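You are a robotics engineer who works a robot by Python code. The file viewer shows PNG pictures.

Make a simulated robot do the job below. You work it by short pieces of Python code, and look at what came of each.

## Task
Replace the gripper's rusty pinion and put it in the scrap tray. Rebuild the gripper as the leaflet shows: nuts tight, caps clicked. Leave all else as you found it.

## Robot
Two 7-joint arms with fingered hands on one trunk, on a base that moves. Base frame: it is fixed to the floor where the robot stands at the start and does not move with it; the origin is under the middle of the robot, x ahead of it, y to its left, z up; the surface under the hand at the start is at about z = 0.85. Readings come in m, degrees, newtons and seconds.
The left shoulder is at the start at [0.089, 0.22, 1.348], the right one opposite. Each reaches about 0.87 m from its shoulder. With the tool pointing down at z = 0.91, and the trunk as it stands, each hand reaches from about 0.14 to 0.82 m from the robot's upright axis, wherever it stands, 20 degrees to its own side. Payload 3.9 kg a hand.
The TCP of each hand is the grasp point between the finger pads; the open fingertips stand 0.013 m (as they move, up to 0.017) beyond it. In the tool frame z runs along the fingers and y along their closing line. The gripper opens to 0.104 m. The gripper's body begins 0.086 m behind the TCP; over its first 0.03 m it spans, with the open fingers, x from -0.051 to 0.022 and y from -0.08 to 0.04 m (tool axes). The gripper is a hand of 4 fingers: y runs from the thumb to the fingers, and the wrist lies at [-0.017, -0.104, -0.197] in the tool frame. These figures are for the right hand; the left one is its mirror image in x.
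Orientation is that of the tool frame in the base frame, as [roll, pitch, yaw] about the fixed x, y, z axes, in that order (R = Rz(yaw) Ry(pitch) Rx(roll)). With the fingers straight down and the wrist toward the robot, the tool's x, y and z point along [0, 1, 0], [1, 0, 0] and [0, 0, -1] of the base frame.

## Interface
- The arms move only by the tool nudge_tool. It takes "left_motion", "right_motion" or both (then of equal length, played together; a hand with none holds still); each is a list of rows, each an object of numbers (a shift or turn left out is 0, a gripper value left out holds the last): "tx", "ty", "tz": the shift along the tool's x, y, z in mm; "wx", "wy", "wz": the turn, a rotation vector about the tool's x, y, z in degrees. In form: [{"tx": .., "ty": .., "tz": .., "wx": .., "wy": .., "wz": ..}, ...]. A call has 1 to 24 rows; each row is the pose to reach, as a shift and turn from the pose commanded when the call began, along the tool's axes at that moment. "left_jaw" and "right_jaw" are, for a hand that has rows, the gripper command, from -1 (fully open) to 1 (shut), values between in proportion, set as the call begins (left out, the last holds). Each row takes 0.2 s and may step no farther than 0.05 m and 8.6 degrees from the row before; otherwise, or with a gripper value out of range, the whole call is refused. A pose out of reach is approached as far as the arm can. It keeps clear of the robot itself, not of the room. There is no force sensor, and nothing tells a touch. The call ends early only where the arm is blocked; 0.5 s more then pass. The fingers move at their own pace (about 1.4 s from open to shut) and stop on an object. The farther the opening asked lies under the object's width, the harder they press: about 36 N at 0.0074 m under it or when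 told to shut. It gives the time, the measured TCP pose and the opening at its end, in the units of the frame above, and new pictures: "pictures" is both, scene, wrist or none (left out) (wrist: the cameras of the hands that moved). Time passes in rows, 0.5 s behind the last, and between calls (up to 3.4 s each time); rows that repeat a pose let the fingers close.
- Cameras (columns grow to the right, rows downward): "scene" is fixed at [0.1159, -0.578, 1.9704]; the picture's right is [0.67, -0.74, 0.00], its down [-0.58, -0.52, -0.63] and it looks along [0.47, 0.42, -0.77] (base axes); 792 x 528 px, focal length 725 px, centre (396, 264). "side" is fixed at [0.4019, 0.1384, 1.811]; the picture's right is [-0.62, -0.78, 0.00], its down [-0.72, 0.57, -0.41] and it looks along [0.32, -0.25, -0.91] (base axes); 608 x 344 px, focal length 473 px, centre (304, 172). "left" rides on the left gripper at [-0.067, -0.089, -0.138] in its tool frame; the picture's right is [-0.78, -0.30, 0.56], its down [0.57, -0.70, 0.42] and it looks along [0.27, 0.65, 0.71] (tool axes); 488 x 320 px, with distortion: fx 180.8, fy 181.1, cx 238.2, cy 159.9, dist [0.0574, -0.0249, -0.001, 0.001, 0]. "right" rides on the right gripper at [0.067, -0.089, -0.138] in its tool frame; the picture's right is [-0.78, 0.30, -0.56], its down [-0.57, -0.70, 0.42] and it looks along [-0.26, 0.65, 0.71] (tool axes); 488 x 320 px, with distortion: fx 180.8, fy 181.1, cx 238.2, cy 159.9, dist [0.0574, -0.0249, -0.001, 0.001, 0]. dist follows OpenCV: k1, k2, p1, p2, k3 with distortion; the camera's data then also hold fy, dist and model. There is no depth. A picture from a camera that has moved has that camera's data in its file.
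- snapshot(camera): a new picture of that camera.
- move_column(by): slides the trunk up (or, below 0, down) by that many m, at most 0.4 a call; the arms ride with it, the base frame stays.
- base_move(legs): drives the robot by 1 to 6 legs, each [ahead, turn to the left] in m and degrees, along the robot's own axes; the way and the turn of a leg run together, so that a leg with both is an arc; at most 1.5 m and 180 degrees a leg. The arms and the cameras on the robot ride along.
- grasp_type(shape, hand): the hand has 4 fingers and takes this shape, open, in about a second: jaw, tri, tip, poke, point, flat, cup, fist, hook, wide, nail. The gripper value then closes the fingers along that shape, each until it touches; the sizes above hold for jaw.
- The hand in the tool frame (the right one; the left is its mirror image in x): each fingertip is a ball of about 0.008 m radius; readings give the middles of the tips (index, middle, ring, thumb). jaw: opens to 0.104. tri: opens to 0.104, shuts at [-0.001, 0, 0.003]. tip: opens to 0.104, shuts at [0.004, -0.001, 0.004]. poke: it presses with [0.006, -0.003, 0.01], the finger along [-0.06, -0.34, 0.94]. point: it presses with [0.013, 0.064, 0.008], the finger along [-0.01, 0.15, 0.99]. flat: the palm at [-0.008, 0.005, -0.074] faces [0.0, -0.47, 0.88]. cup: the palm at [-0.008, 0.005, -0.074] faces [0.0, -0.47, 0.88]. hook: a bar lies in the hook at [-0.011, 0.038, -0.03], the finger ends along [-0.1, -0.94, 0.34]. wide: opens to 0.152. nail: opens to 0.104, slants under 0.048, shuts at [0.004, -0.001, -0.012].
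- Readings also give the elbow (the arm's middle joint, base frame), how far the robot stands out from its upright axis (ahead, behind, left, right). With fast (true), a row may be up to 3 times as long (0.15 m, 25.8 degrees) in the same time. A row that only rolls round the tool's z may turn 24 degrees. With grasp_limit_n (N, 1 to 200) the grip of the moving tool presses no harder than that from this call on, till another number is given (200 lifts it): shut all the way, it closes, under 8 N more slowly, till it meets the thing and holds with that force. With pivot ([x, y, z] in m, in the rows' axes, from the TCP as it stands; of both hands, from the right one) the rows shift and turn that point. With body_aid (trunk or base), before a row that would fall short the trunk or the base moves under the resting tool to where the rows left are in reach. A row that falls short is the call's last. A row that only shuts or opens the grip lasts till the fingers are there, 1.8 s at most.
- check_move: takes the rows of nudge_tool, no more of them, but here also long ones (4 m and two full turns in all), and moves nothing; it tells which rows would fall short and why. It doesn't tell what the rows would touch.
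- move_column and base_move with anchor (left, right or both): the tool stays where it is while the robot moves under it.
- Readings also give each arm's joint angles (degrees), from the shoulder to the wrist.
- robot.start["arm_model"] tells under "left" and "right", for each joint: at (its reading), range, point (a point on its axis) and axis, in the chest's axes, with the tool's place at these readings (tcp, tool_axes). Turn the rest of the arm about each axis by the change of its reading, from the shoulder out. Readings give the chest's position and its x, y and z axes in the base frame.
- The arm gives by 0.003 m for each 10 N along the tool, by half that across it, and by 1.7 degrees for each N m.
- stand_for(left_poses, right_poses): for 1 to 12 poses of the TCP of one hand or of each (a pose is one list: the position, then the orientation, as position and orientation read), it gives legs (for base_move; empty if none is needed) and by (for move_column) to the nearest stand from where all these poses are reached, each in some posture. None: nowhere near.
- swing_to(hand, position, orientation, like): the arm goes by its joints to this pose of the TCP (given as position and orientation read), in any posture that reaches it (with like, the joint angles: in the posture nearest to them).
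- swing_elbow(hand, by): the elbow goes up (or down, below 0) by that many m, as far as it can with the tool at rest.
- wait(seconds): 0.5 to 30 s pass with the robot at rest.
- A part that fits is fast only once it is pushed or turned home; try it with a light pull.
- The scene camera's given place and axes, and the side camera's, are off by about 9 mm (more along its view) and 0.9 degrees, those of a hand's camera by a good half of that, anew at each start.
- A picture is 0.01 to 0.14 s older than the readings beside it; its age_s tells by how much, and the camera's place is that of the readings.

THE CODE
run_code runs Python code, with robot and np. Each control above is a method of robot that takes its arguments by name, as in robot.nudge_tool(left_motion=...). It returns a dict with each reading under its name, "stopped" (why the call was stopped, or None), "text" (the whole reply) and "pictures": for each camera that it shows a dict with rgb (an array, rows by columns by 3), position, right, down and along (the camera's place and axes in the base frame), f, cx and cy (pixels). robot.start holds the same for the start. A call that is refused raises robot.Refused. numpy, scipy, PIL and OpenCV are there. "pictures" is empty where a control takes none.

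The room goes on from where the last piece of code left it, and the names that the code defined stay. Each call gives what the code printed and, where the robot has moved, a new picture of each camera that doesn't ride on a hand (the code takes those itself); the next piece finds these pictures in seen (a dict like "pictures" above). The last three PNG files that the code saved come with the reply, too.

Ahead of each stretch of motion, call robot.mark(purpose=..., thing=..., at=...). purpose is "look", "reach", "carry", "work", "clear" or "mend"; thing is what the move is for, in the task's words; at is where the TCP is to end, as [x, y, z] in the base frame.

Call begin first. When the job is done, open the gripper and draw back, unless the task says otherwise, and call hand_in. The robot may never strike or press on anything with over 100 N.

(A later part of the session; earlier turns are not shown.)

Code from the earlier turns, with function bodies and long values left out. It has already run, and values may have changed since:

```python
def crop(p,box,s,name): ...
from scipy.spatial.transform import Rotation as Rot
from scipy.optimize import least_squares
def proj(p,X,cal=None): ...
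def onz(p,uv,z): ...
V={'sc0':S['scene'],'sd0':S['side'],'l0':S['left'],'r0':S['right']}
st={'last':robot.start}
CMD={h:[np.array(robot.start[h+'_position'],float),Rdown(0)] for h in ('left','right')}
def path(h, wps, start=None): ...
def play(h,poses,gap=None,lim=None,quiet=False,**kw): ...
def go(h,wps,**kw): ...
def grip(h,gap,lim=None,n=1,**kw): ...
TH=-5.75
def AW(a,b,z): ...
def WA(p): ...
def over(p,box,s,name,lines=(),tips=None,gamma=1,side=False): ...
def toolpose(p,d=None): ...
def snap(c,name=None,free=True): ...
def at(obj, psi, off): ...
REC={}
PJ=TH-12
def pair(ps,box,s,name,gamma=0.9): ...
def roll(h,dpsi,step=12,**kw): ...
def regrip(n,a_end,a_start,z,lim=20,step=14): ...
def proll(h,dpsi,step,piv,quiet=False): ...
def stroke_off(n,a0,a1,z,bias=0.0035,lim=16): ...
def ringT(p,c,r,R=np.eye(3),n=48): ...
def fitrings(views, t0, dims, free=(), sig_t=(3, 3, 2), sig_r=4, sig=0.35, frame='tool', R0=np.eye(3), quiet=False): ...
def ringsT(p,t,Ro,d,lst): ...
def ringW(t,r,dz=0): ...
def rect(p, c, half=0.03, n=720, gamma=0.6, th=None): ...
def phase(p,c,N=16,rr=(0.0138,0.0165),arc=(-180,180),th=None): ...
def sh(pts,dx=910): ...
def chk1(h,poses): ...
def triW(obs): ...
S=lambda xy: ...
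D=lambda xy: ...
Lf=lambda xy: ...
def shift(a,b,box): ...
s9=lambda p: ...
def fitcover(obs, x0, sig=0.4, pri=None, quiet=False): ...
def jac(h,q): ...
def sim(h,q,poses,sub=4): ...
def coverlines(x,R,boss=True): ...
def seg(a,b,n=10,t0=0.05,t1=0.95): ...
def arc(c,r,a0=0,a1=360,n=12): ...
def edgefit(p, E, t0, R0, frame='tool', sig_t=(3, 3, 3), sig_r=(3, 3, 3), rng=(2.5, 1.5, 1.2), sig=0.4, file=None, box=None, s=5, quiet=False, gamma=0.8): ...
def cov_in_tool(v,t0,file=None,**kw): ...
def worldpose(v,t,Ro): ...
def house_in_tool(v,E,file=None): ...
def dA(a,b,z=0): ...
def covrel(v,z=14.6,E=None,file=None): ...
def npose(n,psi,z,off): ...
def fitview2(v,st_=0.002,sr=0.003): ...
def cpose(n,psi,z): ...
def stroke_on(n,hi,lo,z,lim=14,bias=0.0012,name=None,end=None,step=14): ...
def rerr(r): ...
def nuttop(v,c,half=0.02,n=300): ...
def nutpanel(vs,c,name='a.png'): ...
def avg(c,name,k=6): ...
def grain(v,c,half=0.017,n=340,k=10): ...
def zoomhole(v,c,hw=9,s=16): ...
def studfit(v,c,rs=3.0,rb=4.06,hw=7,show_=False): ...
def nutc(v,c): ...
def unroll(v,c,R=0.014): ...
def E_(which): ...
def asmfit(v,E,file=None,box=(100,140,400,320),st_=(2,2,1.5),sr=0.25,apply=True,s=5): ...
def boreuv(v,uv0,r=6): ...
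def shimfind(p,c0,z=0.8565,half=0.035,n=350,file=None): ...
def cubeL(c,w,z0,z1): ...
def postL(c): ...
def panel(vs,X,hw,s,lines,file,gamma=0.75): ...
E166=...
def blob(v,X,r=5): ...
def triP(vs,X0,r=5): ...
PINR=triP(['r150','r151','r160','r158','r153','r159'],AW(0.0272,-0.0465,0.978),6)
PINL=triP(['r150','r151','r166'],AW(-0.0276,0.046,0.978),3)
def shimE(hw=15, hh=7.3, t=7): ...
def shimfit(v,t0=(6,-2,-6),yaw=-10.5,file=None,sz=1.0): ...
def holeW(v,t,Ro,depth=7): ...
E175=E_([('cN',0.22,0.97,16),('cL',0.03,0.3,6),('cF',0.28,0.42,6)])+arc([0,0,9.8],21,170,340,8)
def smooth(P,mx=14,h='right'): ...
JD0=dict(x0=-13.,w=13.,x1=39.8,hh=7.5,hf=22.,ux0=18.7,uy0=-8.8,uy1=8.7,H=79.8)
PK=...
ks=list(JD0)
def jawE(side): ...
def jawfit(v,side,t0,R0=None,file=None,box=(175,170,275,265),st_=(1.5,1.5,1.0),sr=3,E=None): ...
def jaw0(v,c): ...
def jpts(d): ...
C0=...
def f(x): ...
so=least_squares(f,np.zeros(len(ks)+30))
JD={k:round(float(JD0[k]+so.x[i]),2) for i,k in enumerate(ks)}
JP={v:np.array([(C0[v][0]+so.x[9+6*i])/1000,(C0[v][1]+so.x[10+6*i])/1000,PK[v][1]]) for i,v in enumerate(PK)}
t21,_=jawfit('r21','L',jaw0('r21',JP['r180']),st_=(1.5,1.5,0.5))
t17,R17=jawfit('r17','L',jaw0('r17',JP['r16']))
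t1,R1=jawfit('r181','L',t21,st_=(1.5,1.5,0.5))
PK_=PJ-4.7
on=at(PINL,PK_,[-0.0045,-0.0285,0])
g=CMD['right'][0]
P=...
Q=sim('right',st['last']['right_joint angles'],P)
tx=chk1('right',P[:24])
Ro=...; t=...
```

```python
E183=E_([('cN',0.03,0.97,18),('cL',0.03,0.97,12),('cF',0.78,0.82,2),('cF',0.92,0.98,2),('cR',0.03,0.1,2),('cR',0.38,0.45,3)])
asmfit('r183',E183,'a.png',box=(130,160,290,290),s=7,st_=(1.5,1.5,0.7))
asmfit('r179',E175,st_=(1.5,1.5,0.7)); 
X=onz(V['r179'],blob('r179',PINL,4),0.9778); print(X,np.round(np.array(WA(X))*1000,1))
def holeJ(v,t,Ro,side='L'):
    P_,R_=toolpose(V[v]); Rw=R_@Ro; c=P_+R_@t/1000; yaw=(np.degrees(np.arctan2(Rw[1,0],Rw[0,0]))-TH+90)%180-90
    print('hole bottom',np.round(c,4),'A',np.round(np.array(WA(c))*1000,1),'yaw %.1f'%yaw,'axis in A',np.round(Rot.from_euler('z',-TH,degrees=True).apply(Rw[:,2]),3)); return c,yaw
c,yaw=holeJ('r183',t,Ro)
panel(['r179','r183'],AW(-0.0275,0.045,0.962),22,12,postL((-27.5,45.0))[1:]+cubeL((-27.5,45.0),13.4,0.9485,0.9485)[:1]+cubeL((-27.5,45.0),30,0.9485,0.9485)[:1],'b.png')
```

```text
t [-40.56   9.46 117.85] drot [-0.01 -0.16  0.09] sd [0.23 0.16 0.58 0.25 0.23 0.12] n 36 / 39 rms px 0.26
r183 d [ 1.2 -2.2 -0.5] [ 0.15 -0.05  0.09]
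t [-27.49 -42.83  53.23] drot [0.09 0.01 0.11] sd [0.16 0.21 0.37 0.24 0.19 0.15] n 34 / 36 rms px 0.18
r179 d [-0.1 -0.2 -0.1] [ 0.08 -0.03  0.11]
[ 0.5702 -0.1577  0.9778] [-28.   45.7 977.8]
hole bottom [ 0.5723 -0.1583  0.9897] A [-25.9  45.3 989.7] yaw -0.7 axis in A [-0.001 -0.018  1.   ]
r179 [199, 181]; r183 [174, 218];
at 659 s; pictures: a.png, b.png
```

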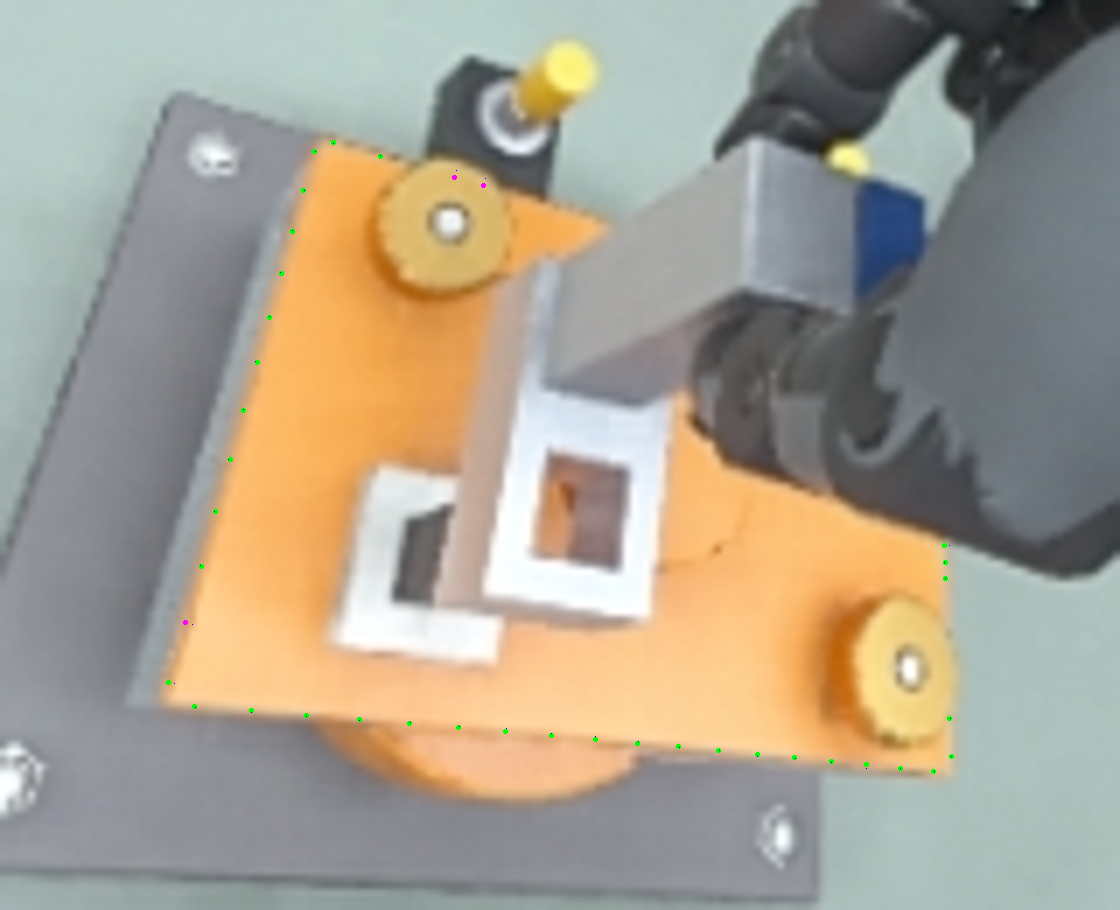

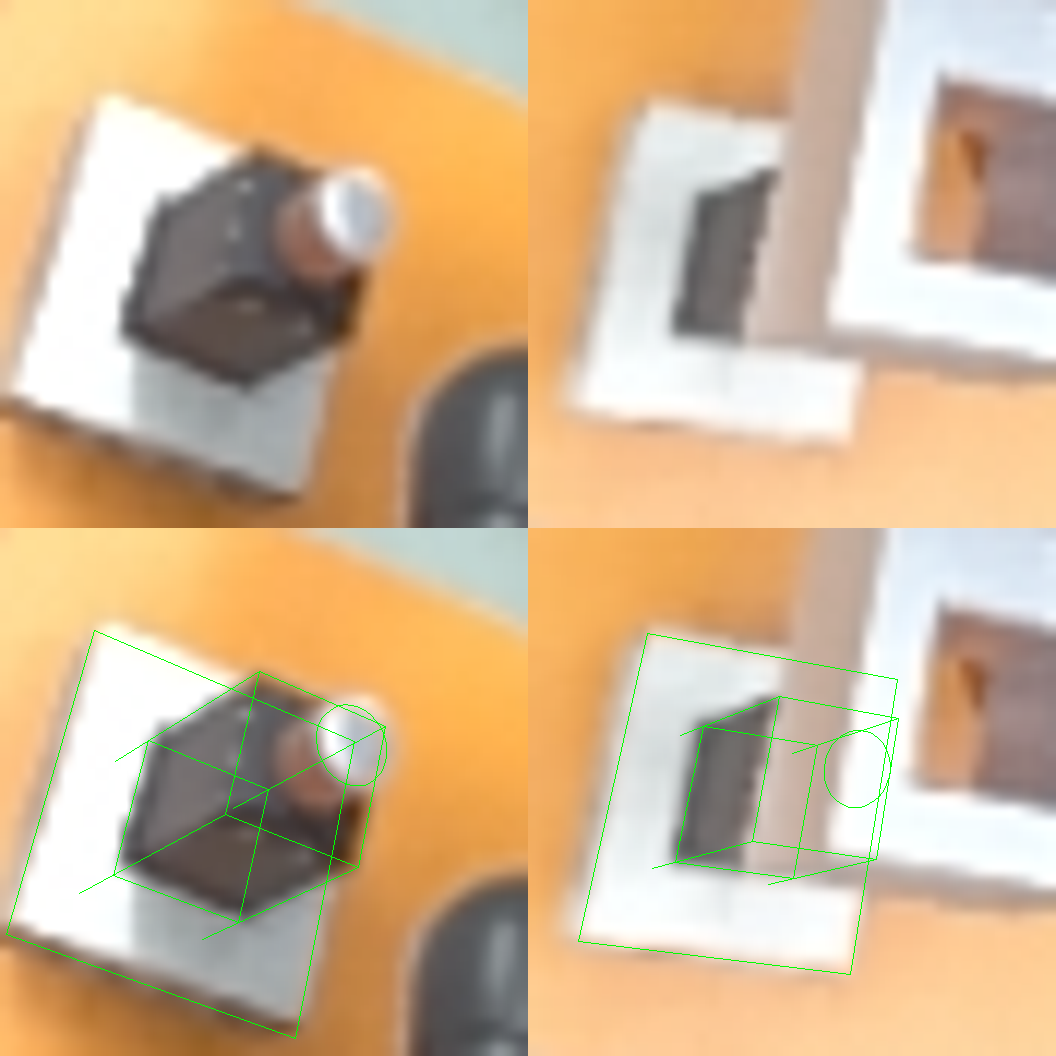

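```python
def retarget(t,dxy,dpsi,z):
    p0,R0=CMD['right']; c=p0+R0@(np.array(t)/1000)+dxy; R1=Rot.from_euler('z',dpsi,degrees=True).as_matrix()@R0; g=c-R1@(np.array(t)/1000); g[2]=z; return g,R1
g,R1=retarget(t,dA(-1.6,0.2),0.7,1.054)
go('right',[(g,R1,0.003),([g[0],g[1],1.0435],R1,0.003)])
p=snap('right','r184'); asmfit('r184',E183,st_=(1.5,1.5,0.7)); t,Ro=jawfit('r184','L',t); c,yaw=holeJ('r184',t,Ro)
over(p,(175,205,240,260),12,'b.png',postL((-27.5,45.5))[1:]+cubeL((-27.5,45.5),30,0.9485,0.9485)[:1],side=True,gamma=0.7)
```

```text
t 661.2 right pos [ 0.5978 -0.1635  1.0426] psi -21.8 | err mm [ 0.5  0.7 -0.9] deg [0.  0.1 0.1] gap 0.0157 stopped None
   tips [[8.3, 13.3, 4.2], [-10.4, -1.9, -56.2], [-30.7, -4.5, -64.8], [0.5, -18.1, 3.5]] q [88.2, 63.5, -106.7, 116.2, 45.8, -65.4, 110.7]
t [-39.69  11.13 101.27] drot [-0.01 -0.36  0.11] sd [0.23 0.17 0.65 0.24 0.31 0.12] n 36 / 39 rms px 0.26
r184 d [-0.2 -2.5 -0.4] [ 0.34 -0.13  0.11]
t [ -2.43 -28.32  69.22] drot [-0.34  1.01 -2.02] sd [0.24 0.2  0.59 0.33 0.24 0.44] n 63 / 64 rms px 0.24
hole bottom [ 0.5705 -0.1571  0.9735] A [-27.8  46.4 973.5] yaw -1.8 axis in A [-0.01  -0.022  1.   ]
at 661 s; pictures: scene, side, b.png
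```

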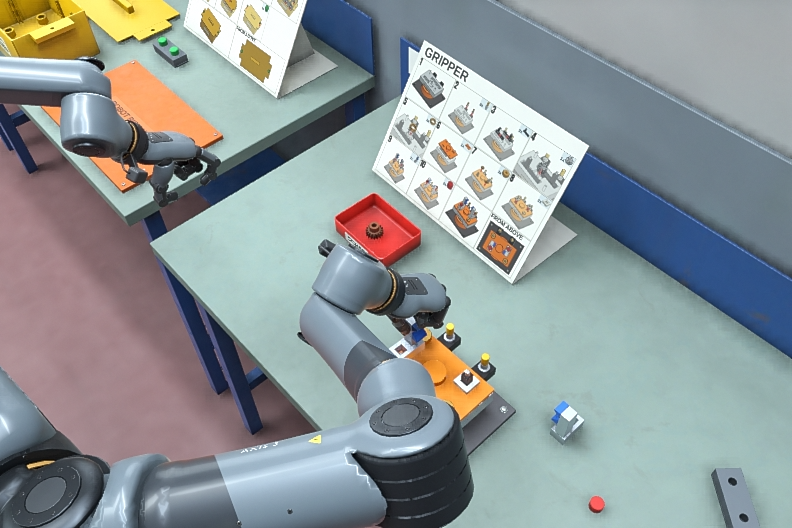

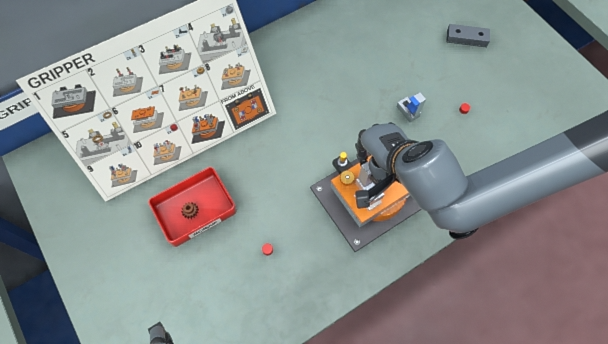

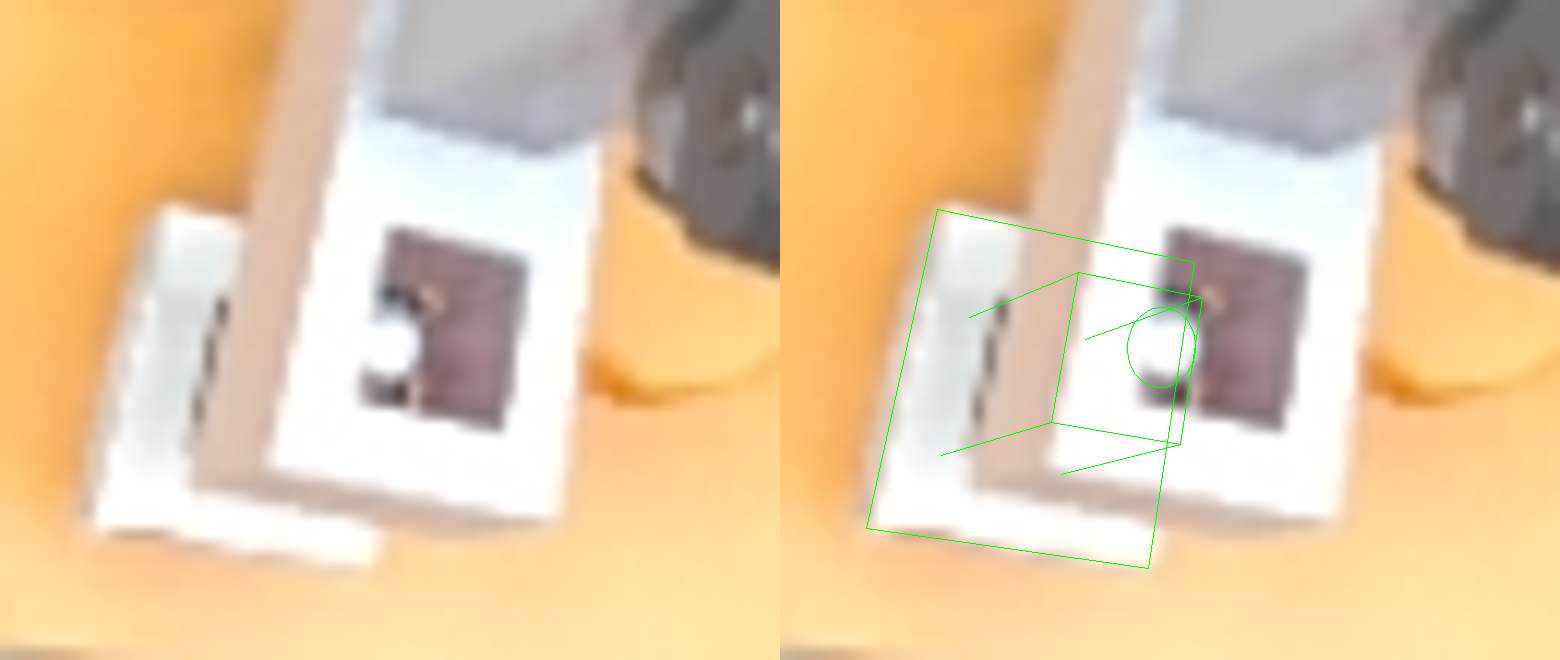

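```python
g,R1=retarget(t,dA(0.3,-1.0),1.5,1.0425)
r=go('right',[(g,R1,0.003),([g[0],g[1],1.0345],R1,0.002)])
p=snap('right','r185'); asmfit('r185',E183,st_=(1.5,1.5,0.7)); t,Ro=jawfit('r185','L',t); c,yaw=holeJ('r185',t,Ro)
over(p,(175,205,240,260),12,'b.png',postL((-27.5,45.5))[1:]+cubeL((-27.5,45.5),30,0.9485,0.9485)[:1],side=True,gamma=0.7)
```

```text
t 662.5 right pos [ 0.5976 -0.1658  1.0351] psi -20.4 | err mm [-0.1 -1.3  0.6] deg [ 0.   0.1 -0. ] gap 0.0157 stopped None
   tips [[8.3, 13.3, 4.2], [-10.4, -1.9, -56.2], [-30.7, -4.5, -64.8], [0.5, -18.1, 3.5]] q [87.1, 63.5, -107.1, 115.6, 44.1, -63.9, 110.0]
t [-39.25   9.32  92.78] drot [-0.01 -0.35  0.09] sd [0.25 0.16 0.63 0.24 0.28 0.12] n 36 / 39 rms px 0.25
r185 d [ 0.5 -1.2 -0.9] [ 0.33 -0.11  0.09]
t [ -1.92 -28.25  69.48] drot [-0.28  1.47 -2.04] sd [0.23 0.2  0.59 0.34 0.25 0.43] n 64 / 64 rms px 0.22
hole bottom [ 0.5711 -0.1582  0.9648] A [-27.1  45.3 964.8] yaw -0.4 axis in A [-0.01  -0.03   0.999]
at 663 s; pictures: scene, side, b.png
```

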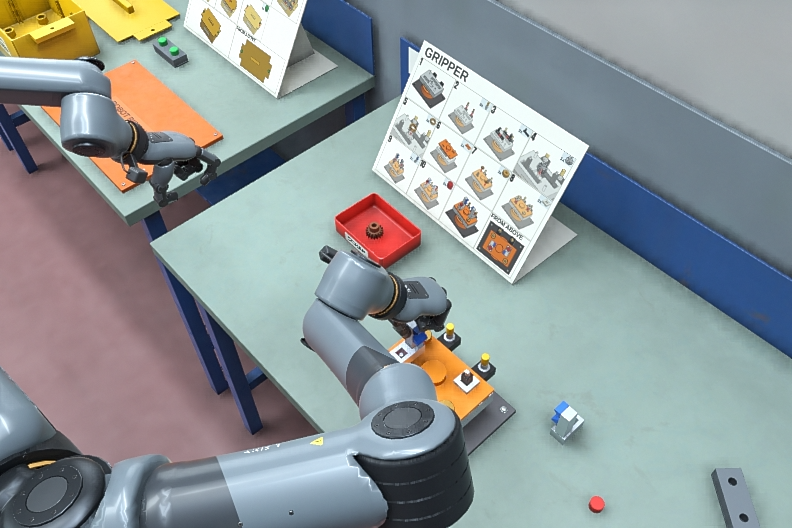

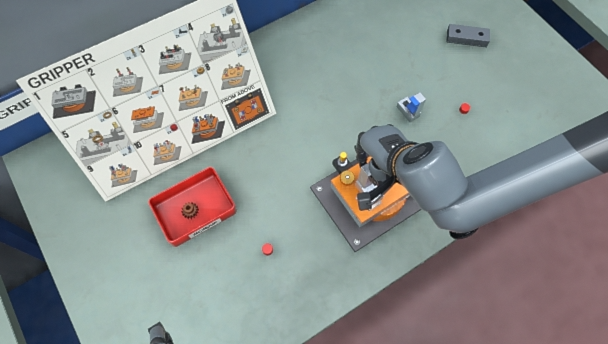

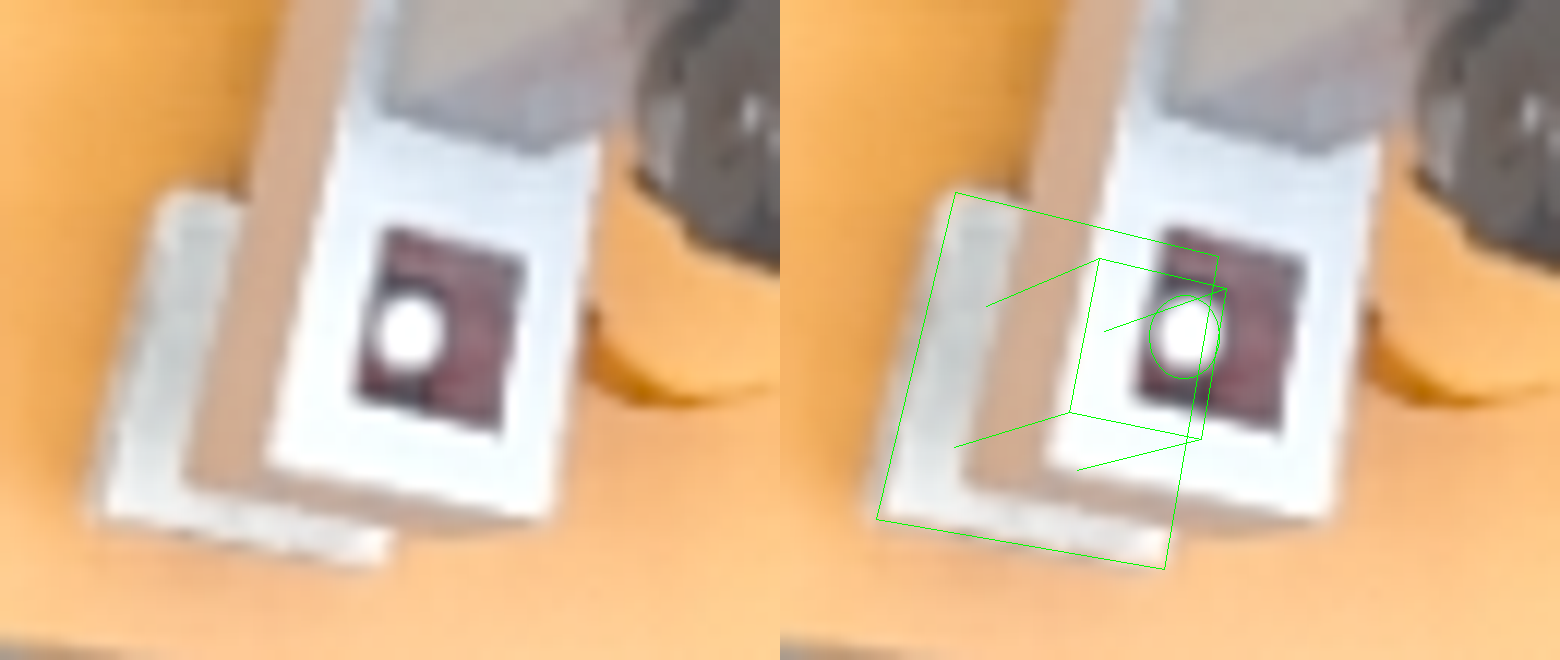

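```python
g=CMD['right'][0]+dA(0.2,0.8)
r=go('right',[([g[0],g[1],1.022],None,0.0035),([g[0],g[1],1.0178],None,0.0021)])
p=snap('right','r186'); asmfit('r186',E183,st_=(1.5,1.5,0.7)); t,Ro=jawfit('r186','L',t); c,yaw=holeJ('r186',t,Ro)
pair([p,V['r17']],(180,180,270,265),8.5,'b.png',1)
```

```text
t 664.0 right pos [ 0.5994 -0.1622  1.0191] psi -20.3 | err mm [1.4 1.5 1.3] deg [-0.  -0.1  0.1] gap 0.0176 stopped None
   tips [[8.3, 13.3, 4.2], [-10.4, -1.9, -56.2], [-30.7, -4.5, -64.8], [-0.7, -17.4, 2.0]] q [85.3, 61.9, -107.3, 113.9, 42.2, -63.3, 111.1]
t [-41.19   8.12  77.8 ] drot [ 0.03 -0.06  0.19] sd [0.2  0.15 0.62 0.25 0.23 0.12] n 34 / 39 rms px 0.30
r186 d [ 0.8 -2.   0.4] [ 0.05 -0.05  0.19]
t [ -4.93 -29.13  69.05] drot [ 0.96 -0.95 -3.26] sd [0.24 0.2  0.61 0.32 0.24 0.44] n 64 / 64 rms px 0.23
hole bottom [ 0.5709 -0.1592  0.95  ] A [-27.3  44.3 950. ] yaw 1.0 axis in A [0.018 0.011 1.   ]
at 664 s; pictures: scene, side, b.png
```

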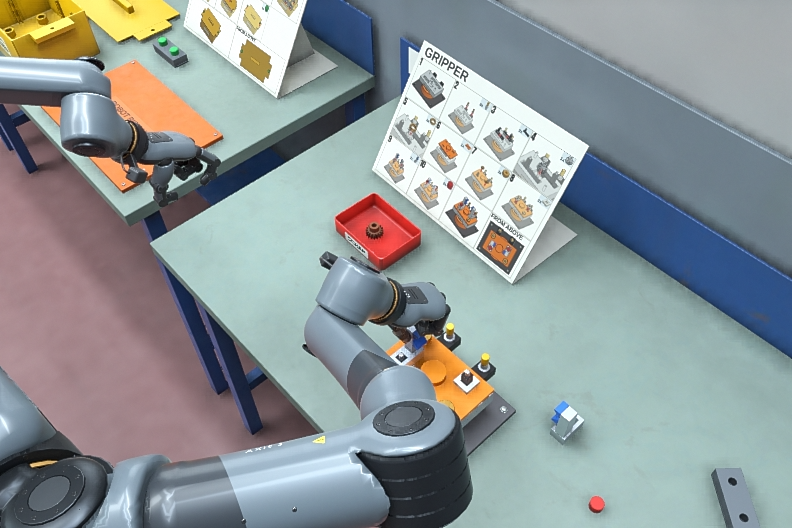

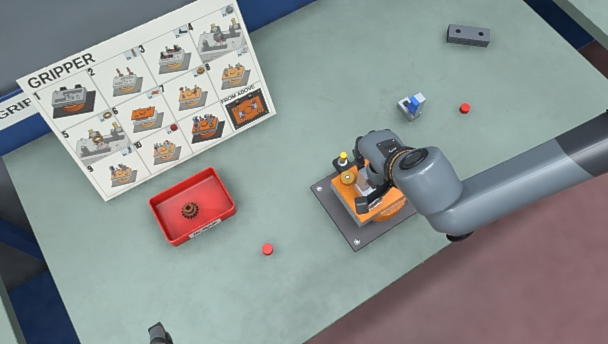

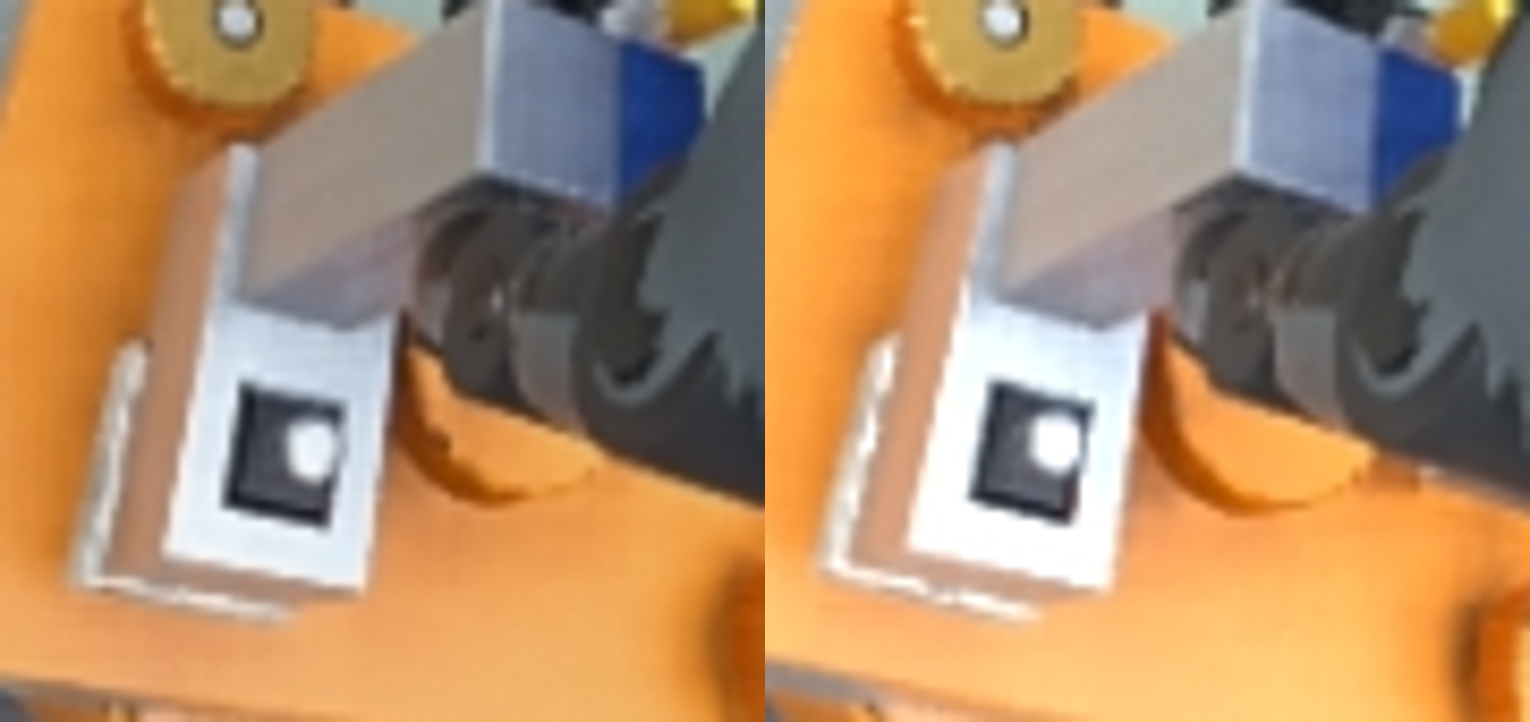

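```python
p0=CMD['right'][0]; tb=REC['jawR_tab'][0]
P=smooth(path('right',[([p0[0],p0[1],1.058],None,0.0135),([0.64,-0.28,1.055],PJ,0.033),([tb[0],tb[1],1.0],PJ,0.033),([tb[0],tb[1],0.948],PJ,0.018)]))
Q=sim('right',st['last']['right_joint angles'],P); print(len(P),np.round(Q[-1]),np.abs(np.diff(Q,axis=0)).max(0).round(0)); tx=chk1('right',P); print(tx)
assert tx.startswith('every')
robot.mark(purpose='clear',thing='left jaw',at=[float(p0[0]),float(p0[1]),1.058])
play('right',[(p0+[0,0,0.0007],CMD['right'][1])]*3+P[:3],gap=0.040,quiet=True); snap('right','r187')
robot.mark(purpose='reach',thing='right jaw',at=[float(tb[0]),float(tb[1]),0.92])
play('right',P[3:]); p=snap('right','r188')
pair([V['r187'],p,V['r27']],(170,130,290,270),4.3,'a.png')
```

```text
15 [  73.   67. -111.   79.   50.  -27.   83.] [2. 3. 1. 6. 3. 4. 4.]
every row is in reach
t 669.5 right pos [ 0.6847 -0.4098  0.9476] psi -17.7 | err mm [-0.3  0.2 -0.4] deg [ 0.1 -0.1  0.2] gap 0.0388 stopped None
   tips [[9.3, 26.3, 5.3], [-10.5, -3.9, -46.1], [-30.0, -7.0, -53.9], [-0.3, -27.4, 2.6]] q [73.2, 66.8, -111.0, 78.5, 49.8, -26.8, 83.5]
at 669 s; pictures: scene, side, a.png
```

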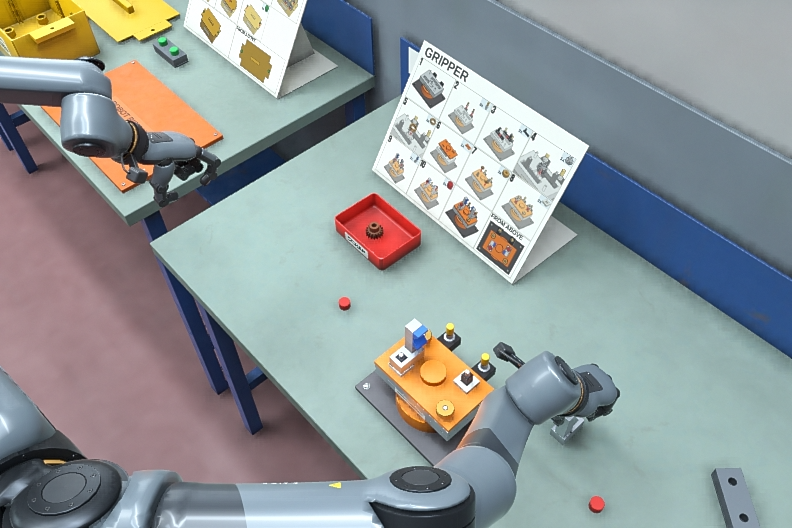

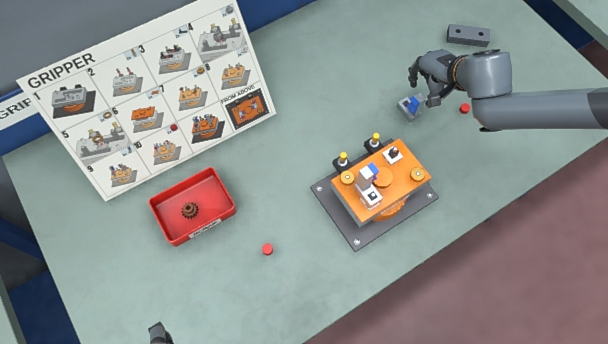

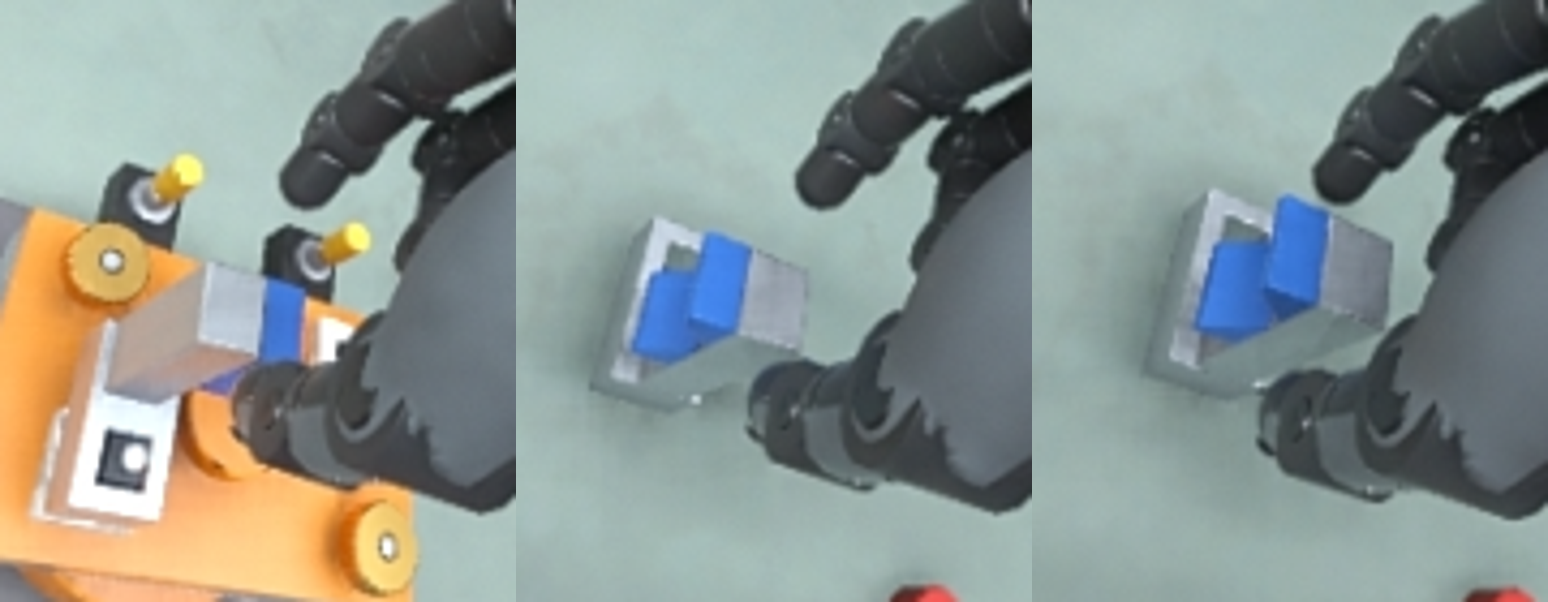

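```python
_jE=jawE
def jawE(side):
    if side=='L': return _jE('L')
    x0,w,x1,hh,hf,u0,ya,yb,H=[JD[k] for k in ks]; E=[]
    E+=seg([x0,-w,hf],[x1,-w,hf],12,0.05,0.95)+seg([x0,-w,0],[x1,-w,0],10,0.05,0.95)+seg([x0,-w,hf],[x0,w,hf],5,0.08,0.5)+seg([x0,-w,0],[x0,-w,hf],4,0.2,0.8)
    E+=seg([-hh,-hh,hf],[-hh,hh,hf],4,0.15,0.7)+seg([-hh,-hh,hf],[hh,-hh,hf],2,0.15,0.35)+seg([x1,-w,hf],[x1,ya,hf],3,0.2,0.8)
    E+=seg([u0,ya,H],[u0,yb,H],4,0.4,0.9)+seg([u0,yb,H],[x1,yb,H],5,0.15,0.7)+seg([x1,ya,H],[x1,yb,H],3,0.1,0.4)+seg([x1,-w,0],[x1,w,0],4,0.1,0.6)+seg([x1,ya,hf],[x1,ya,H],5,0.3,0.55)
    return E
BX=(185,160,275,240)
t,Ro=jawfit('r188','R',jaw0('r188',JP['r27']),st_=(1.5,1.5,0.5),sr=1,file='a.png',box=BX)
print('upright centre in tool',t+Ro@np.array([27.35,1.9,79]))
t27,R27=jawfit('r27','R',jaw0('r27',JP['r27']),st_=(1.5,1.5,0.5),sr=1)
t23,R23=jawfit('r23','R',jaw0('r23',JP['r23']),st_=(1.5,1.5,0.7)); print(t23+R23@np.array([27.35,1.9,79]))
t25,R25=jawfit('r25','R',t23,file='b.png',box=BX); print(t25+R25@np.array([27.35,1.9,79]))
```

```text
t [11.21 24.66 97.92] drot [ 0.04 -0.94 -0.15] sd [0.22 0.29 0.5  0.22 0.37 0.41] n 53 / 61 rms px 0.29
upright centre in tool [ 4.9117 -1.6288 18.7905]
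t [10.72 23.84 70.85] drot [0.51 0.19 0.56] sd [0.18 0.3  0.53 0.2  0.29 0.35] n 58 / 61 rms px 0.20
t [10.35 27.59 72.46] drot [-1.53  0.69 -0.18] sd [0.23 0.56 0.95 0.25 0.39 0.44] n 56 / 61 rms px 0.31
[ 1.8005 -0.8532 -5.7057]
t [12.43 29.9  71.97] drot [-2.51  0.51 -4.08] sd [0.24 0.55 0.95 0.59 0.48 0.49] n 39 / 61 rms px 0.33
[ 2.2332  0.7386 -5.7385]
at 669 s; pictures: a.png, b.png
```

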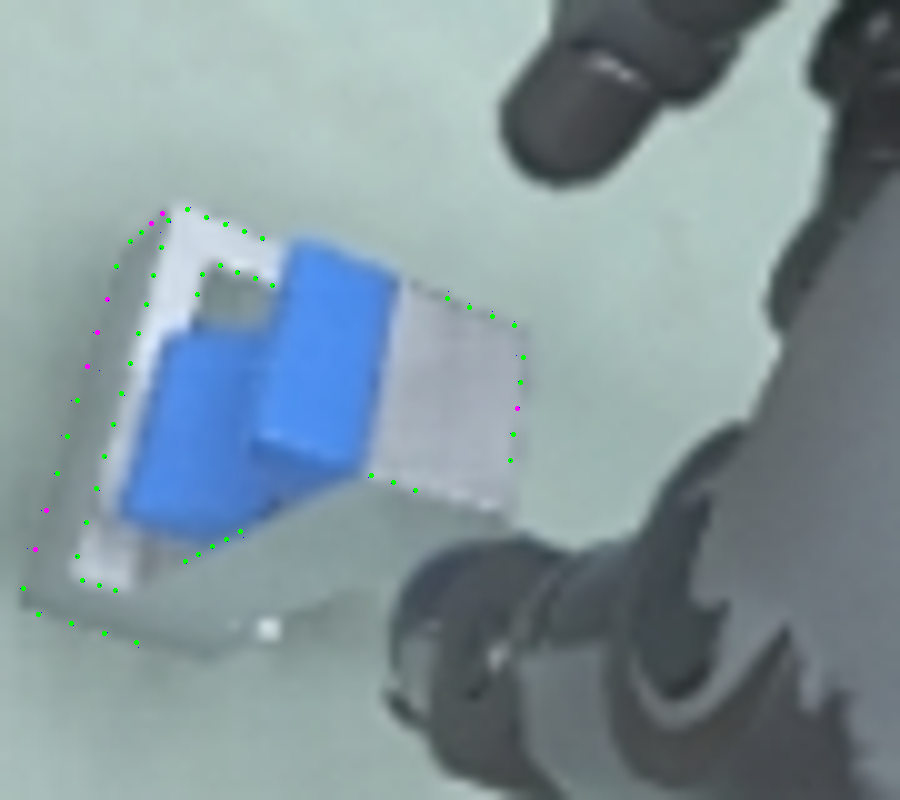

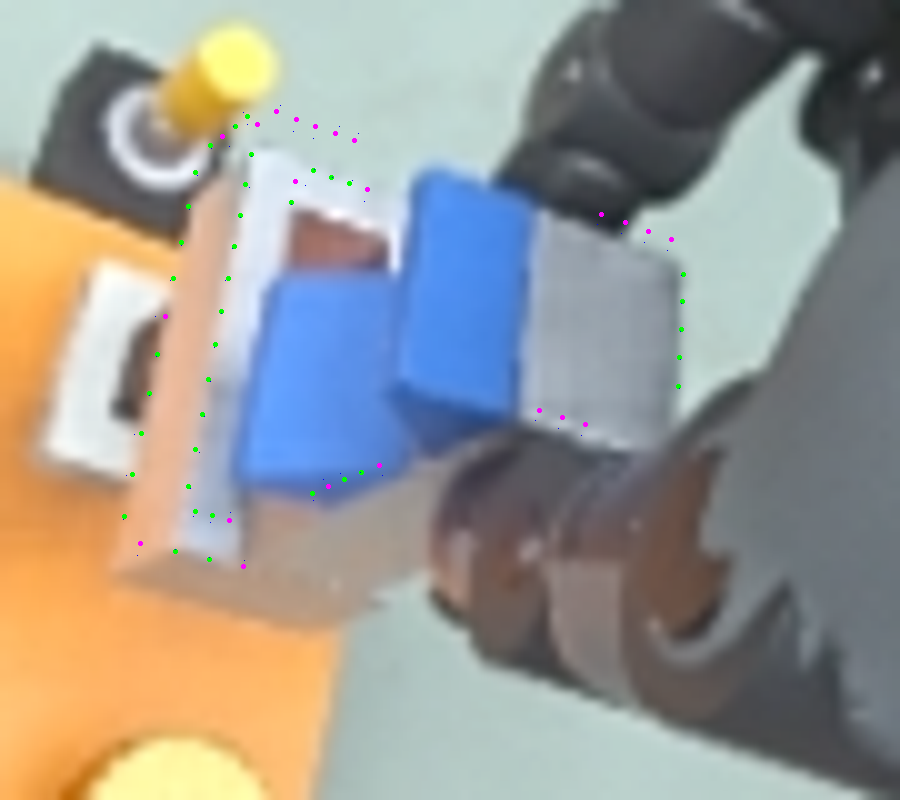

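```python
g=CMD['right'][0]+CMD['right'][1]@np.array([0.0021,0.0003,0]); g[2]=0.9195
robot.mark(purpose='reach',thing='right jaw',at=g.tolist())
go('right',[([g[0],g[1],0.926],PJ,0.008),(g,PJ,0.004)],quiet=True)
snap('right','r189')
grip('right',0,lim=10,n=4)
p=snap('right','r190'); t1,R1=jawfit('r189','R',[9,24.3,70],st_=(1.5,1.5,0.5),sr=1); t,Ro=jawfit('r190','R',t1,R0=R1,st_=(1.5,1.5,0.5),file='a.png',box=BX); print(t+Ro@np.array([27.35,1.9,79]))
```

```text
t 672.7 right pos [ 0.6865 -0.4083  0.9201] psi -17.8 | err mm [ 0.6 -0.2  0.6] deg [-0.1  0.   0.1] gap 0.0165 stopped None
   tips [[7.4, 12.8, 4.8], [-11.3, -4.0, -52.7], [-29.8, -7.4, -61.1], [-1.7, -18.7, 3.7]] q [69.2, 63.4, -109.7, 74.0, 46.9, -25.2, 85.7]
t [ 9.54 23.5  69.8 ] drot [0.52 0.23 0.26] sd [0.17 0.28 0.46 0.19 0.29 0.36] n 59 / 61 rms px 0.21
t [10.11 22.78 69.66] drot [ 0.05 -0.1  -3.68] sd [0.18 0.27 0.44 0.19 0.32 0.38] n 59 / 61 rms px 0.20
[ 0.9096 -2.3    -9.582 ]
at 673 s; pictures: scene, side, a.png
```

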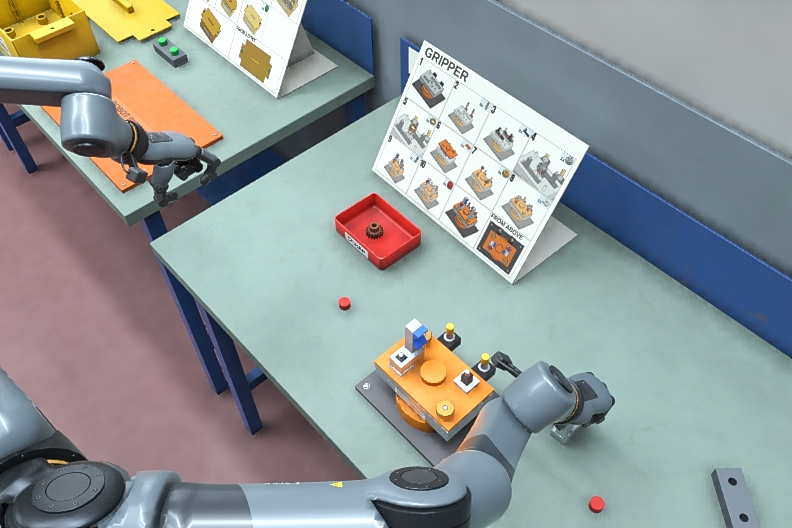

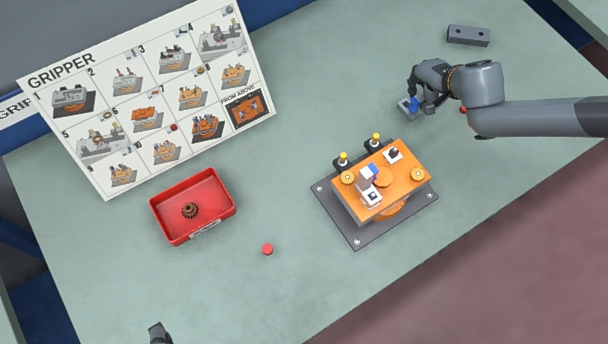

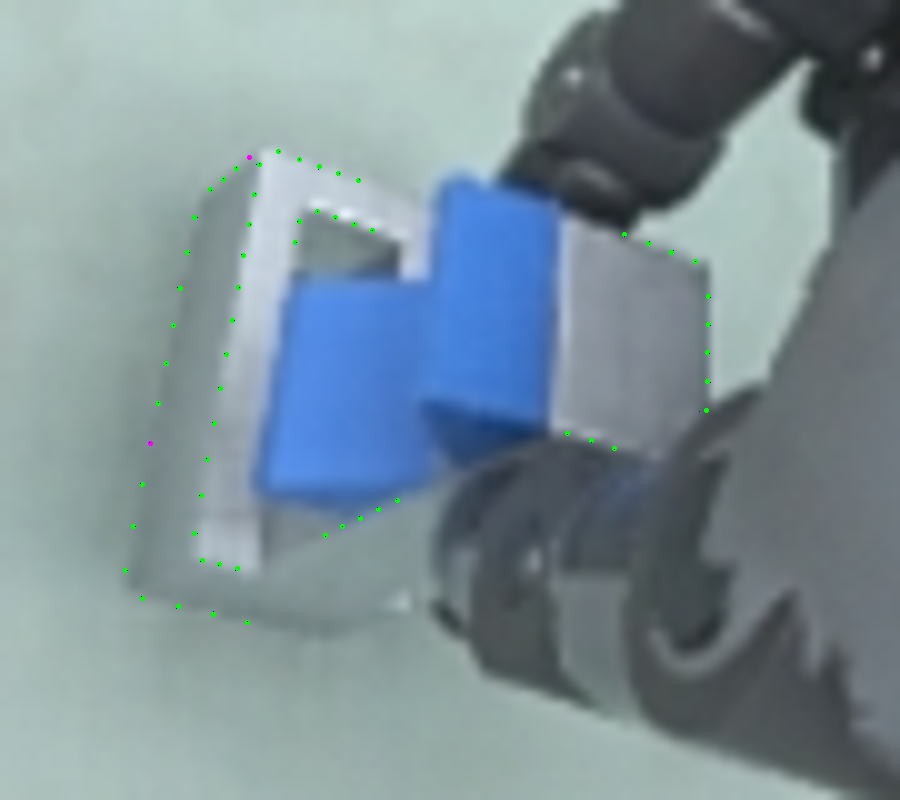

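```python
PK_=PJ-3.0
on=at(PINR,PK_,[0.0100,0.0230,0]); g=CMD['right'][0]
P=path('right',[([g[0],g[1],0.936],PJ,0.008),([g[0]-0.005,g[1]+0.006,1.03],PJ-1,0.017),([g[0]-0.025,g[1]+0.035,1.064],PJ-2,0.017),([on[0]+0.022,on[1]-0.034,1.066],PK_,0.017),([on[0]+0.018,on[1]-0.028,1.066],PK_,0.008)])
Q=sim('right',st['last']['right_joint angles'],P); print(len(P),np.round(Q[-1]),np.abs(np.diff(Q,axis=0)).max(0).round(0)); tx=chk1('right',P[:24]); print(tx)
assert tx.startswith('every')
robot.mark(purpose='carry',thing='right jaw',at=[float(on[0]),float(on[1]),1.019])
play('right',P); p=snap('right','r191')
crop(p,(90,120,330,320),4,'b.png')
t,Ro=jawfit('r191','R',t,R0=Ro,file='a.png',box=BX)
```

```text
19 [  88.   80. -108.  116.   47.  -54.   96.] [2. 2. 0. 3. 2. 2. 3.]
every row is in reach
t 677.0 right pos [ 0.6088 -0.2851  1.0658] psi -20.9 | err mm [ 0.  -0.2 -0.2] deg [-0.2  0.2 -0. ] gap 0.0155 stopped None
   tips [[7.4, 12.8, 4.8], [-11.5, -2.7, -56.9], [-30.1, -3.6, -64.6], [-1.7, -18.7, 3.7]] q [88.5, 80.0, -109.3, 115.8, 47.1, -53.9, 96.3]
t [10.06 23.02 69.8 ] drot [-0.05 -0.15  0.85] sd [0.2  0.36 0.66 0.21 0.34 0.4 ] n 57 / 61 rms px 0.24
at 677 s; pictures: scene, side, b.png, a.png
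```

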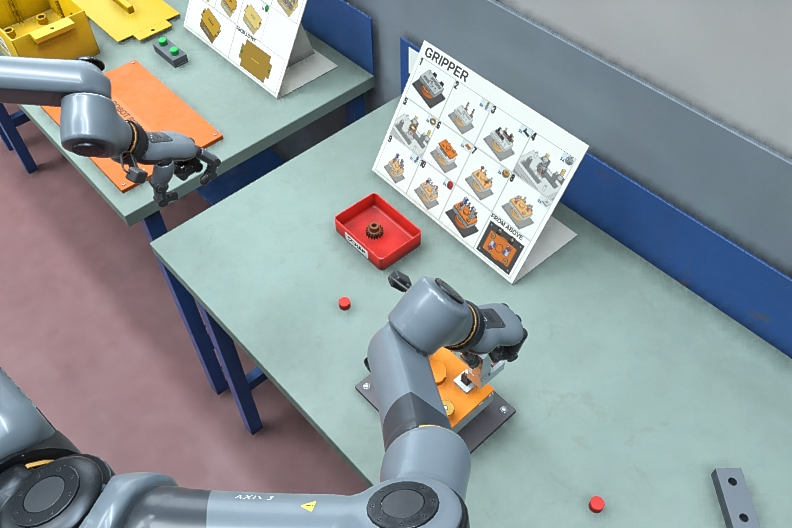

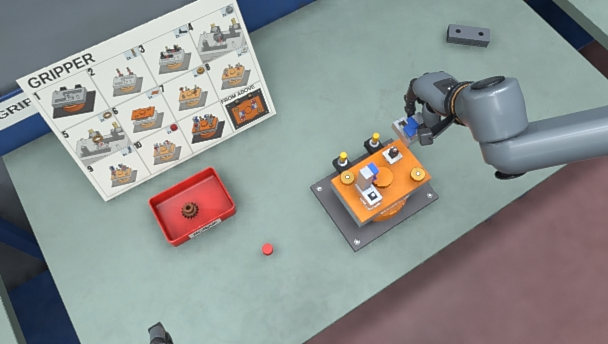

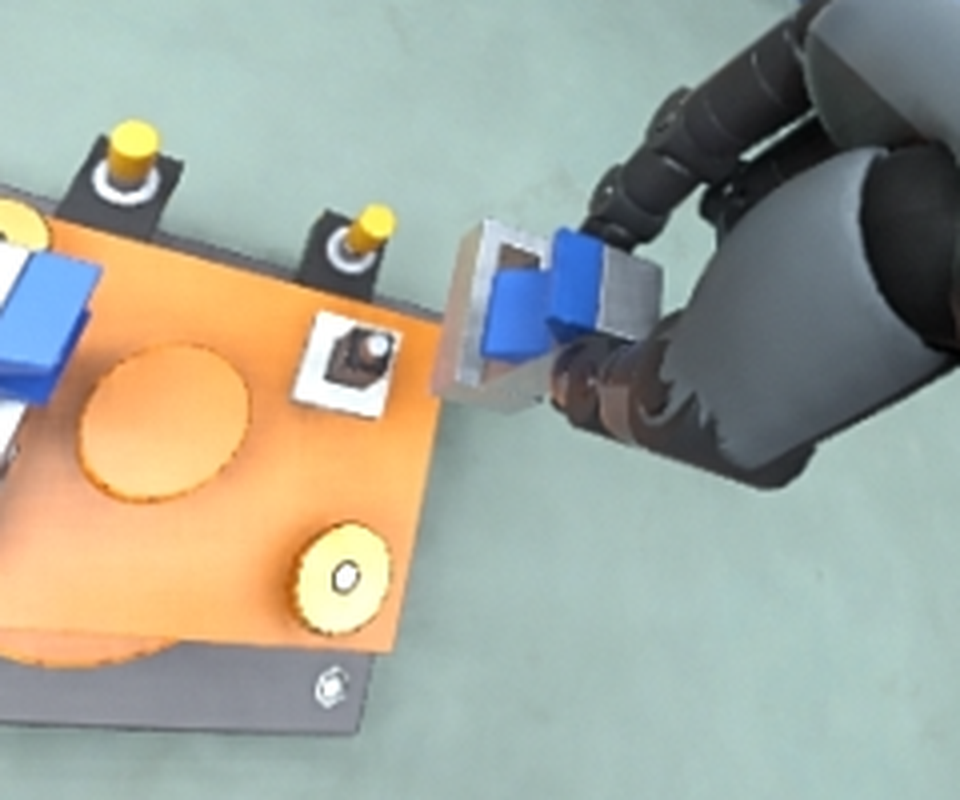

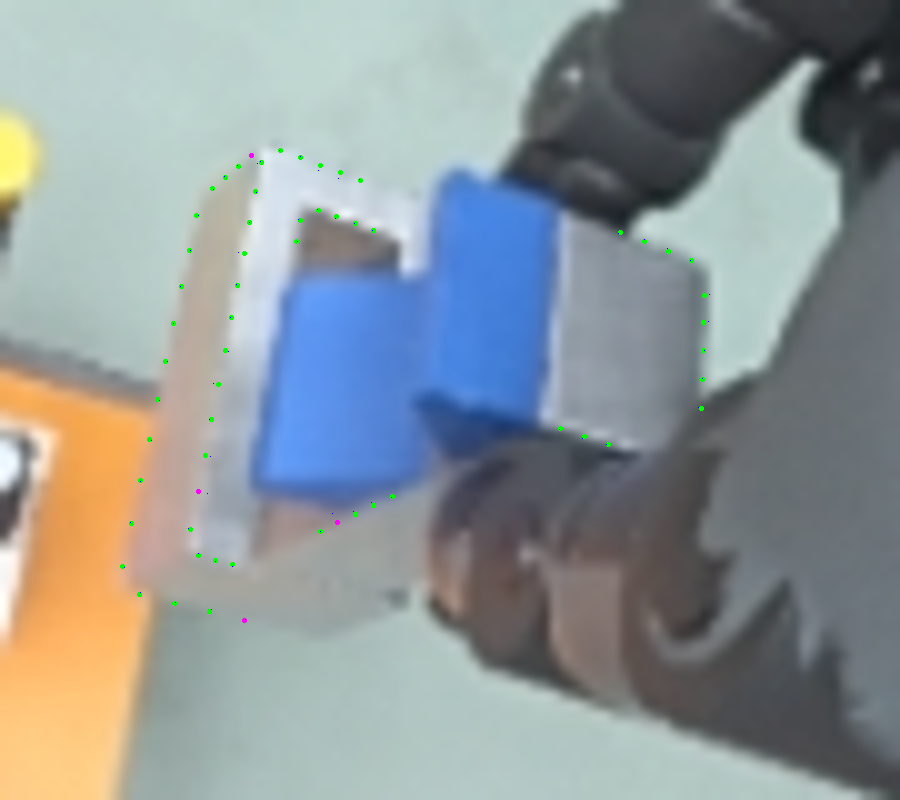

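```python
E191=E_([('cN',0.03,0.55,14),('cR',0.03,0.72,10),('cF',0.05,0.7,14)])+arc([0,0,9.8],21,100,330,10)
asmfit('r191',E191,'a.png',box=(80,150,220,300),s=6,st_=(1.5,1.5,0.7))
asmfit('r171',E166,st_=(1.5,1.5,0.7))
for v in ('r191','r171'): X=onz(V[v],blob(v,PINR,3.5),0.9778); print(v,X,np.round(np.array(WA(X))*1000,1))
c,yaw=holeJ('r191',t,Ro)
panel(['r191','r171'],AW(0.0275,-0.047,0.962),20,13,postL((27.5,-47))[1:]+cubeL((27.5,-47),13.4,0.9485,0.9485)[:1]+cubeL((27.5,-47),30,0.9485,0.9485)[:1],'b.png')
```

```text
t [ 68.6  -42.39 125.13] drot [ 0.05 -0.11  0.38] sd [0.18 0.14 0.43 0.24 0.24 0.15] n 48 / 48 rms px 0.24
r191 d [ 0.4 -0.7  0.1] [ 0.09 -0.09  0.38]
t [42.32 38.77 54.34] drot [0.02 0.01 0.06] sd [0.13 0.17 0.4  0.21 0.22 0.11] n 45 / 47 rms px 0.28
r171 d [ 0.8 -0.4 -0.4] [ 0.01 -0.02  0.06]
Traceback (most recent call last):
  File "code219", line 4, in <module>
    for v in ('r191','r171'): X=onz(V[v],blob(v,PINR,3.5),0.9778); print(v,X,np.round(np.array(WA(X))*1000,1))
                                         ~~~~^^^^^^^^^^^^
  File "code189", line 7, in blob
    yy,xx=np.mgrid[int(v_)-r-1:int(v_)+r+2,int(u)-r-1:int(u)+r+2]; w=g[yy,xx]; m=np.hypot(xx+.5-u,yy+.5-v_)<r
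                                                                     ~^^^^^^^
IndexError: arrays used as indices must be of integer (or boolean) type
at 677 s; pictures: a.png
```

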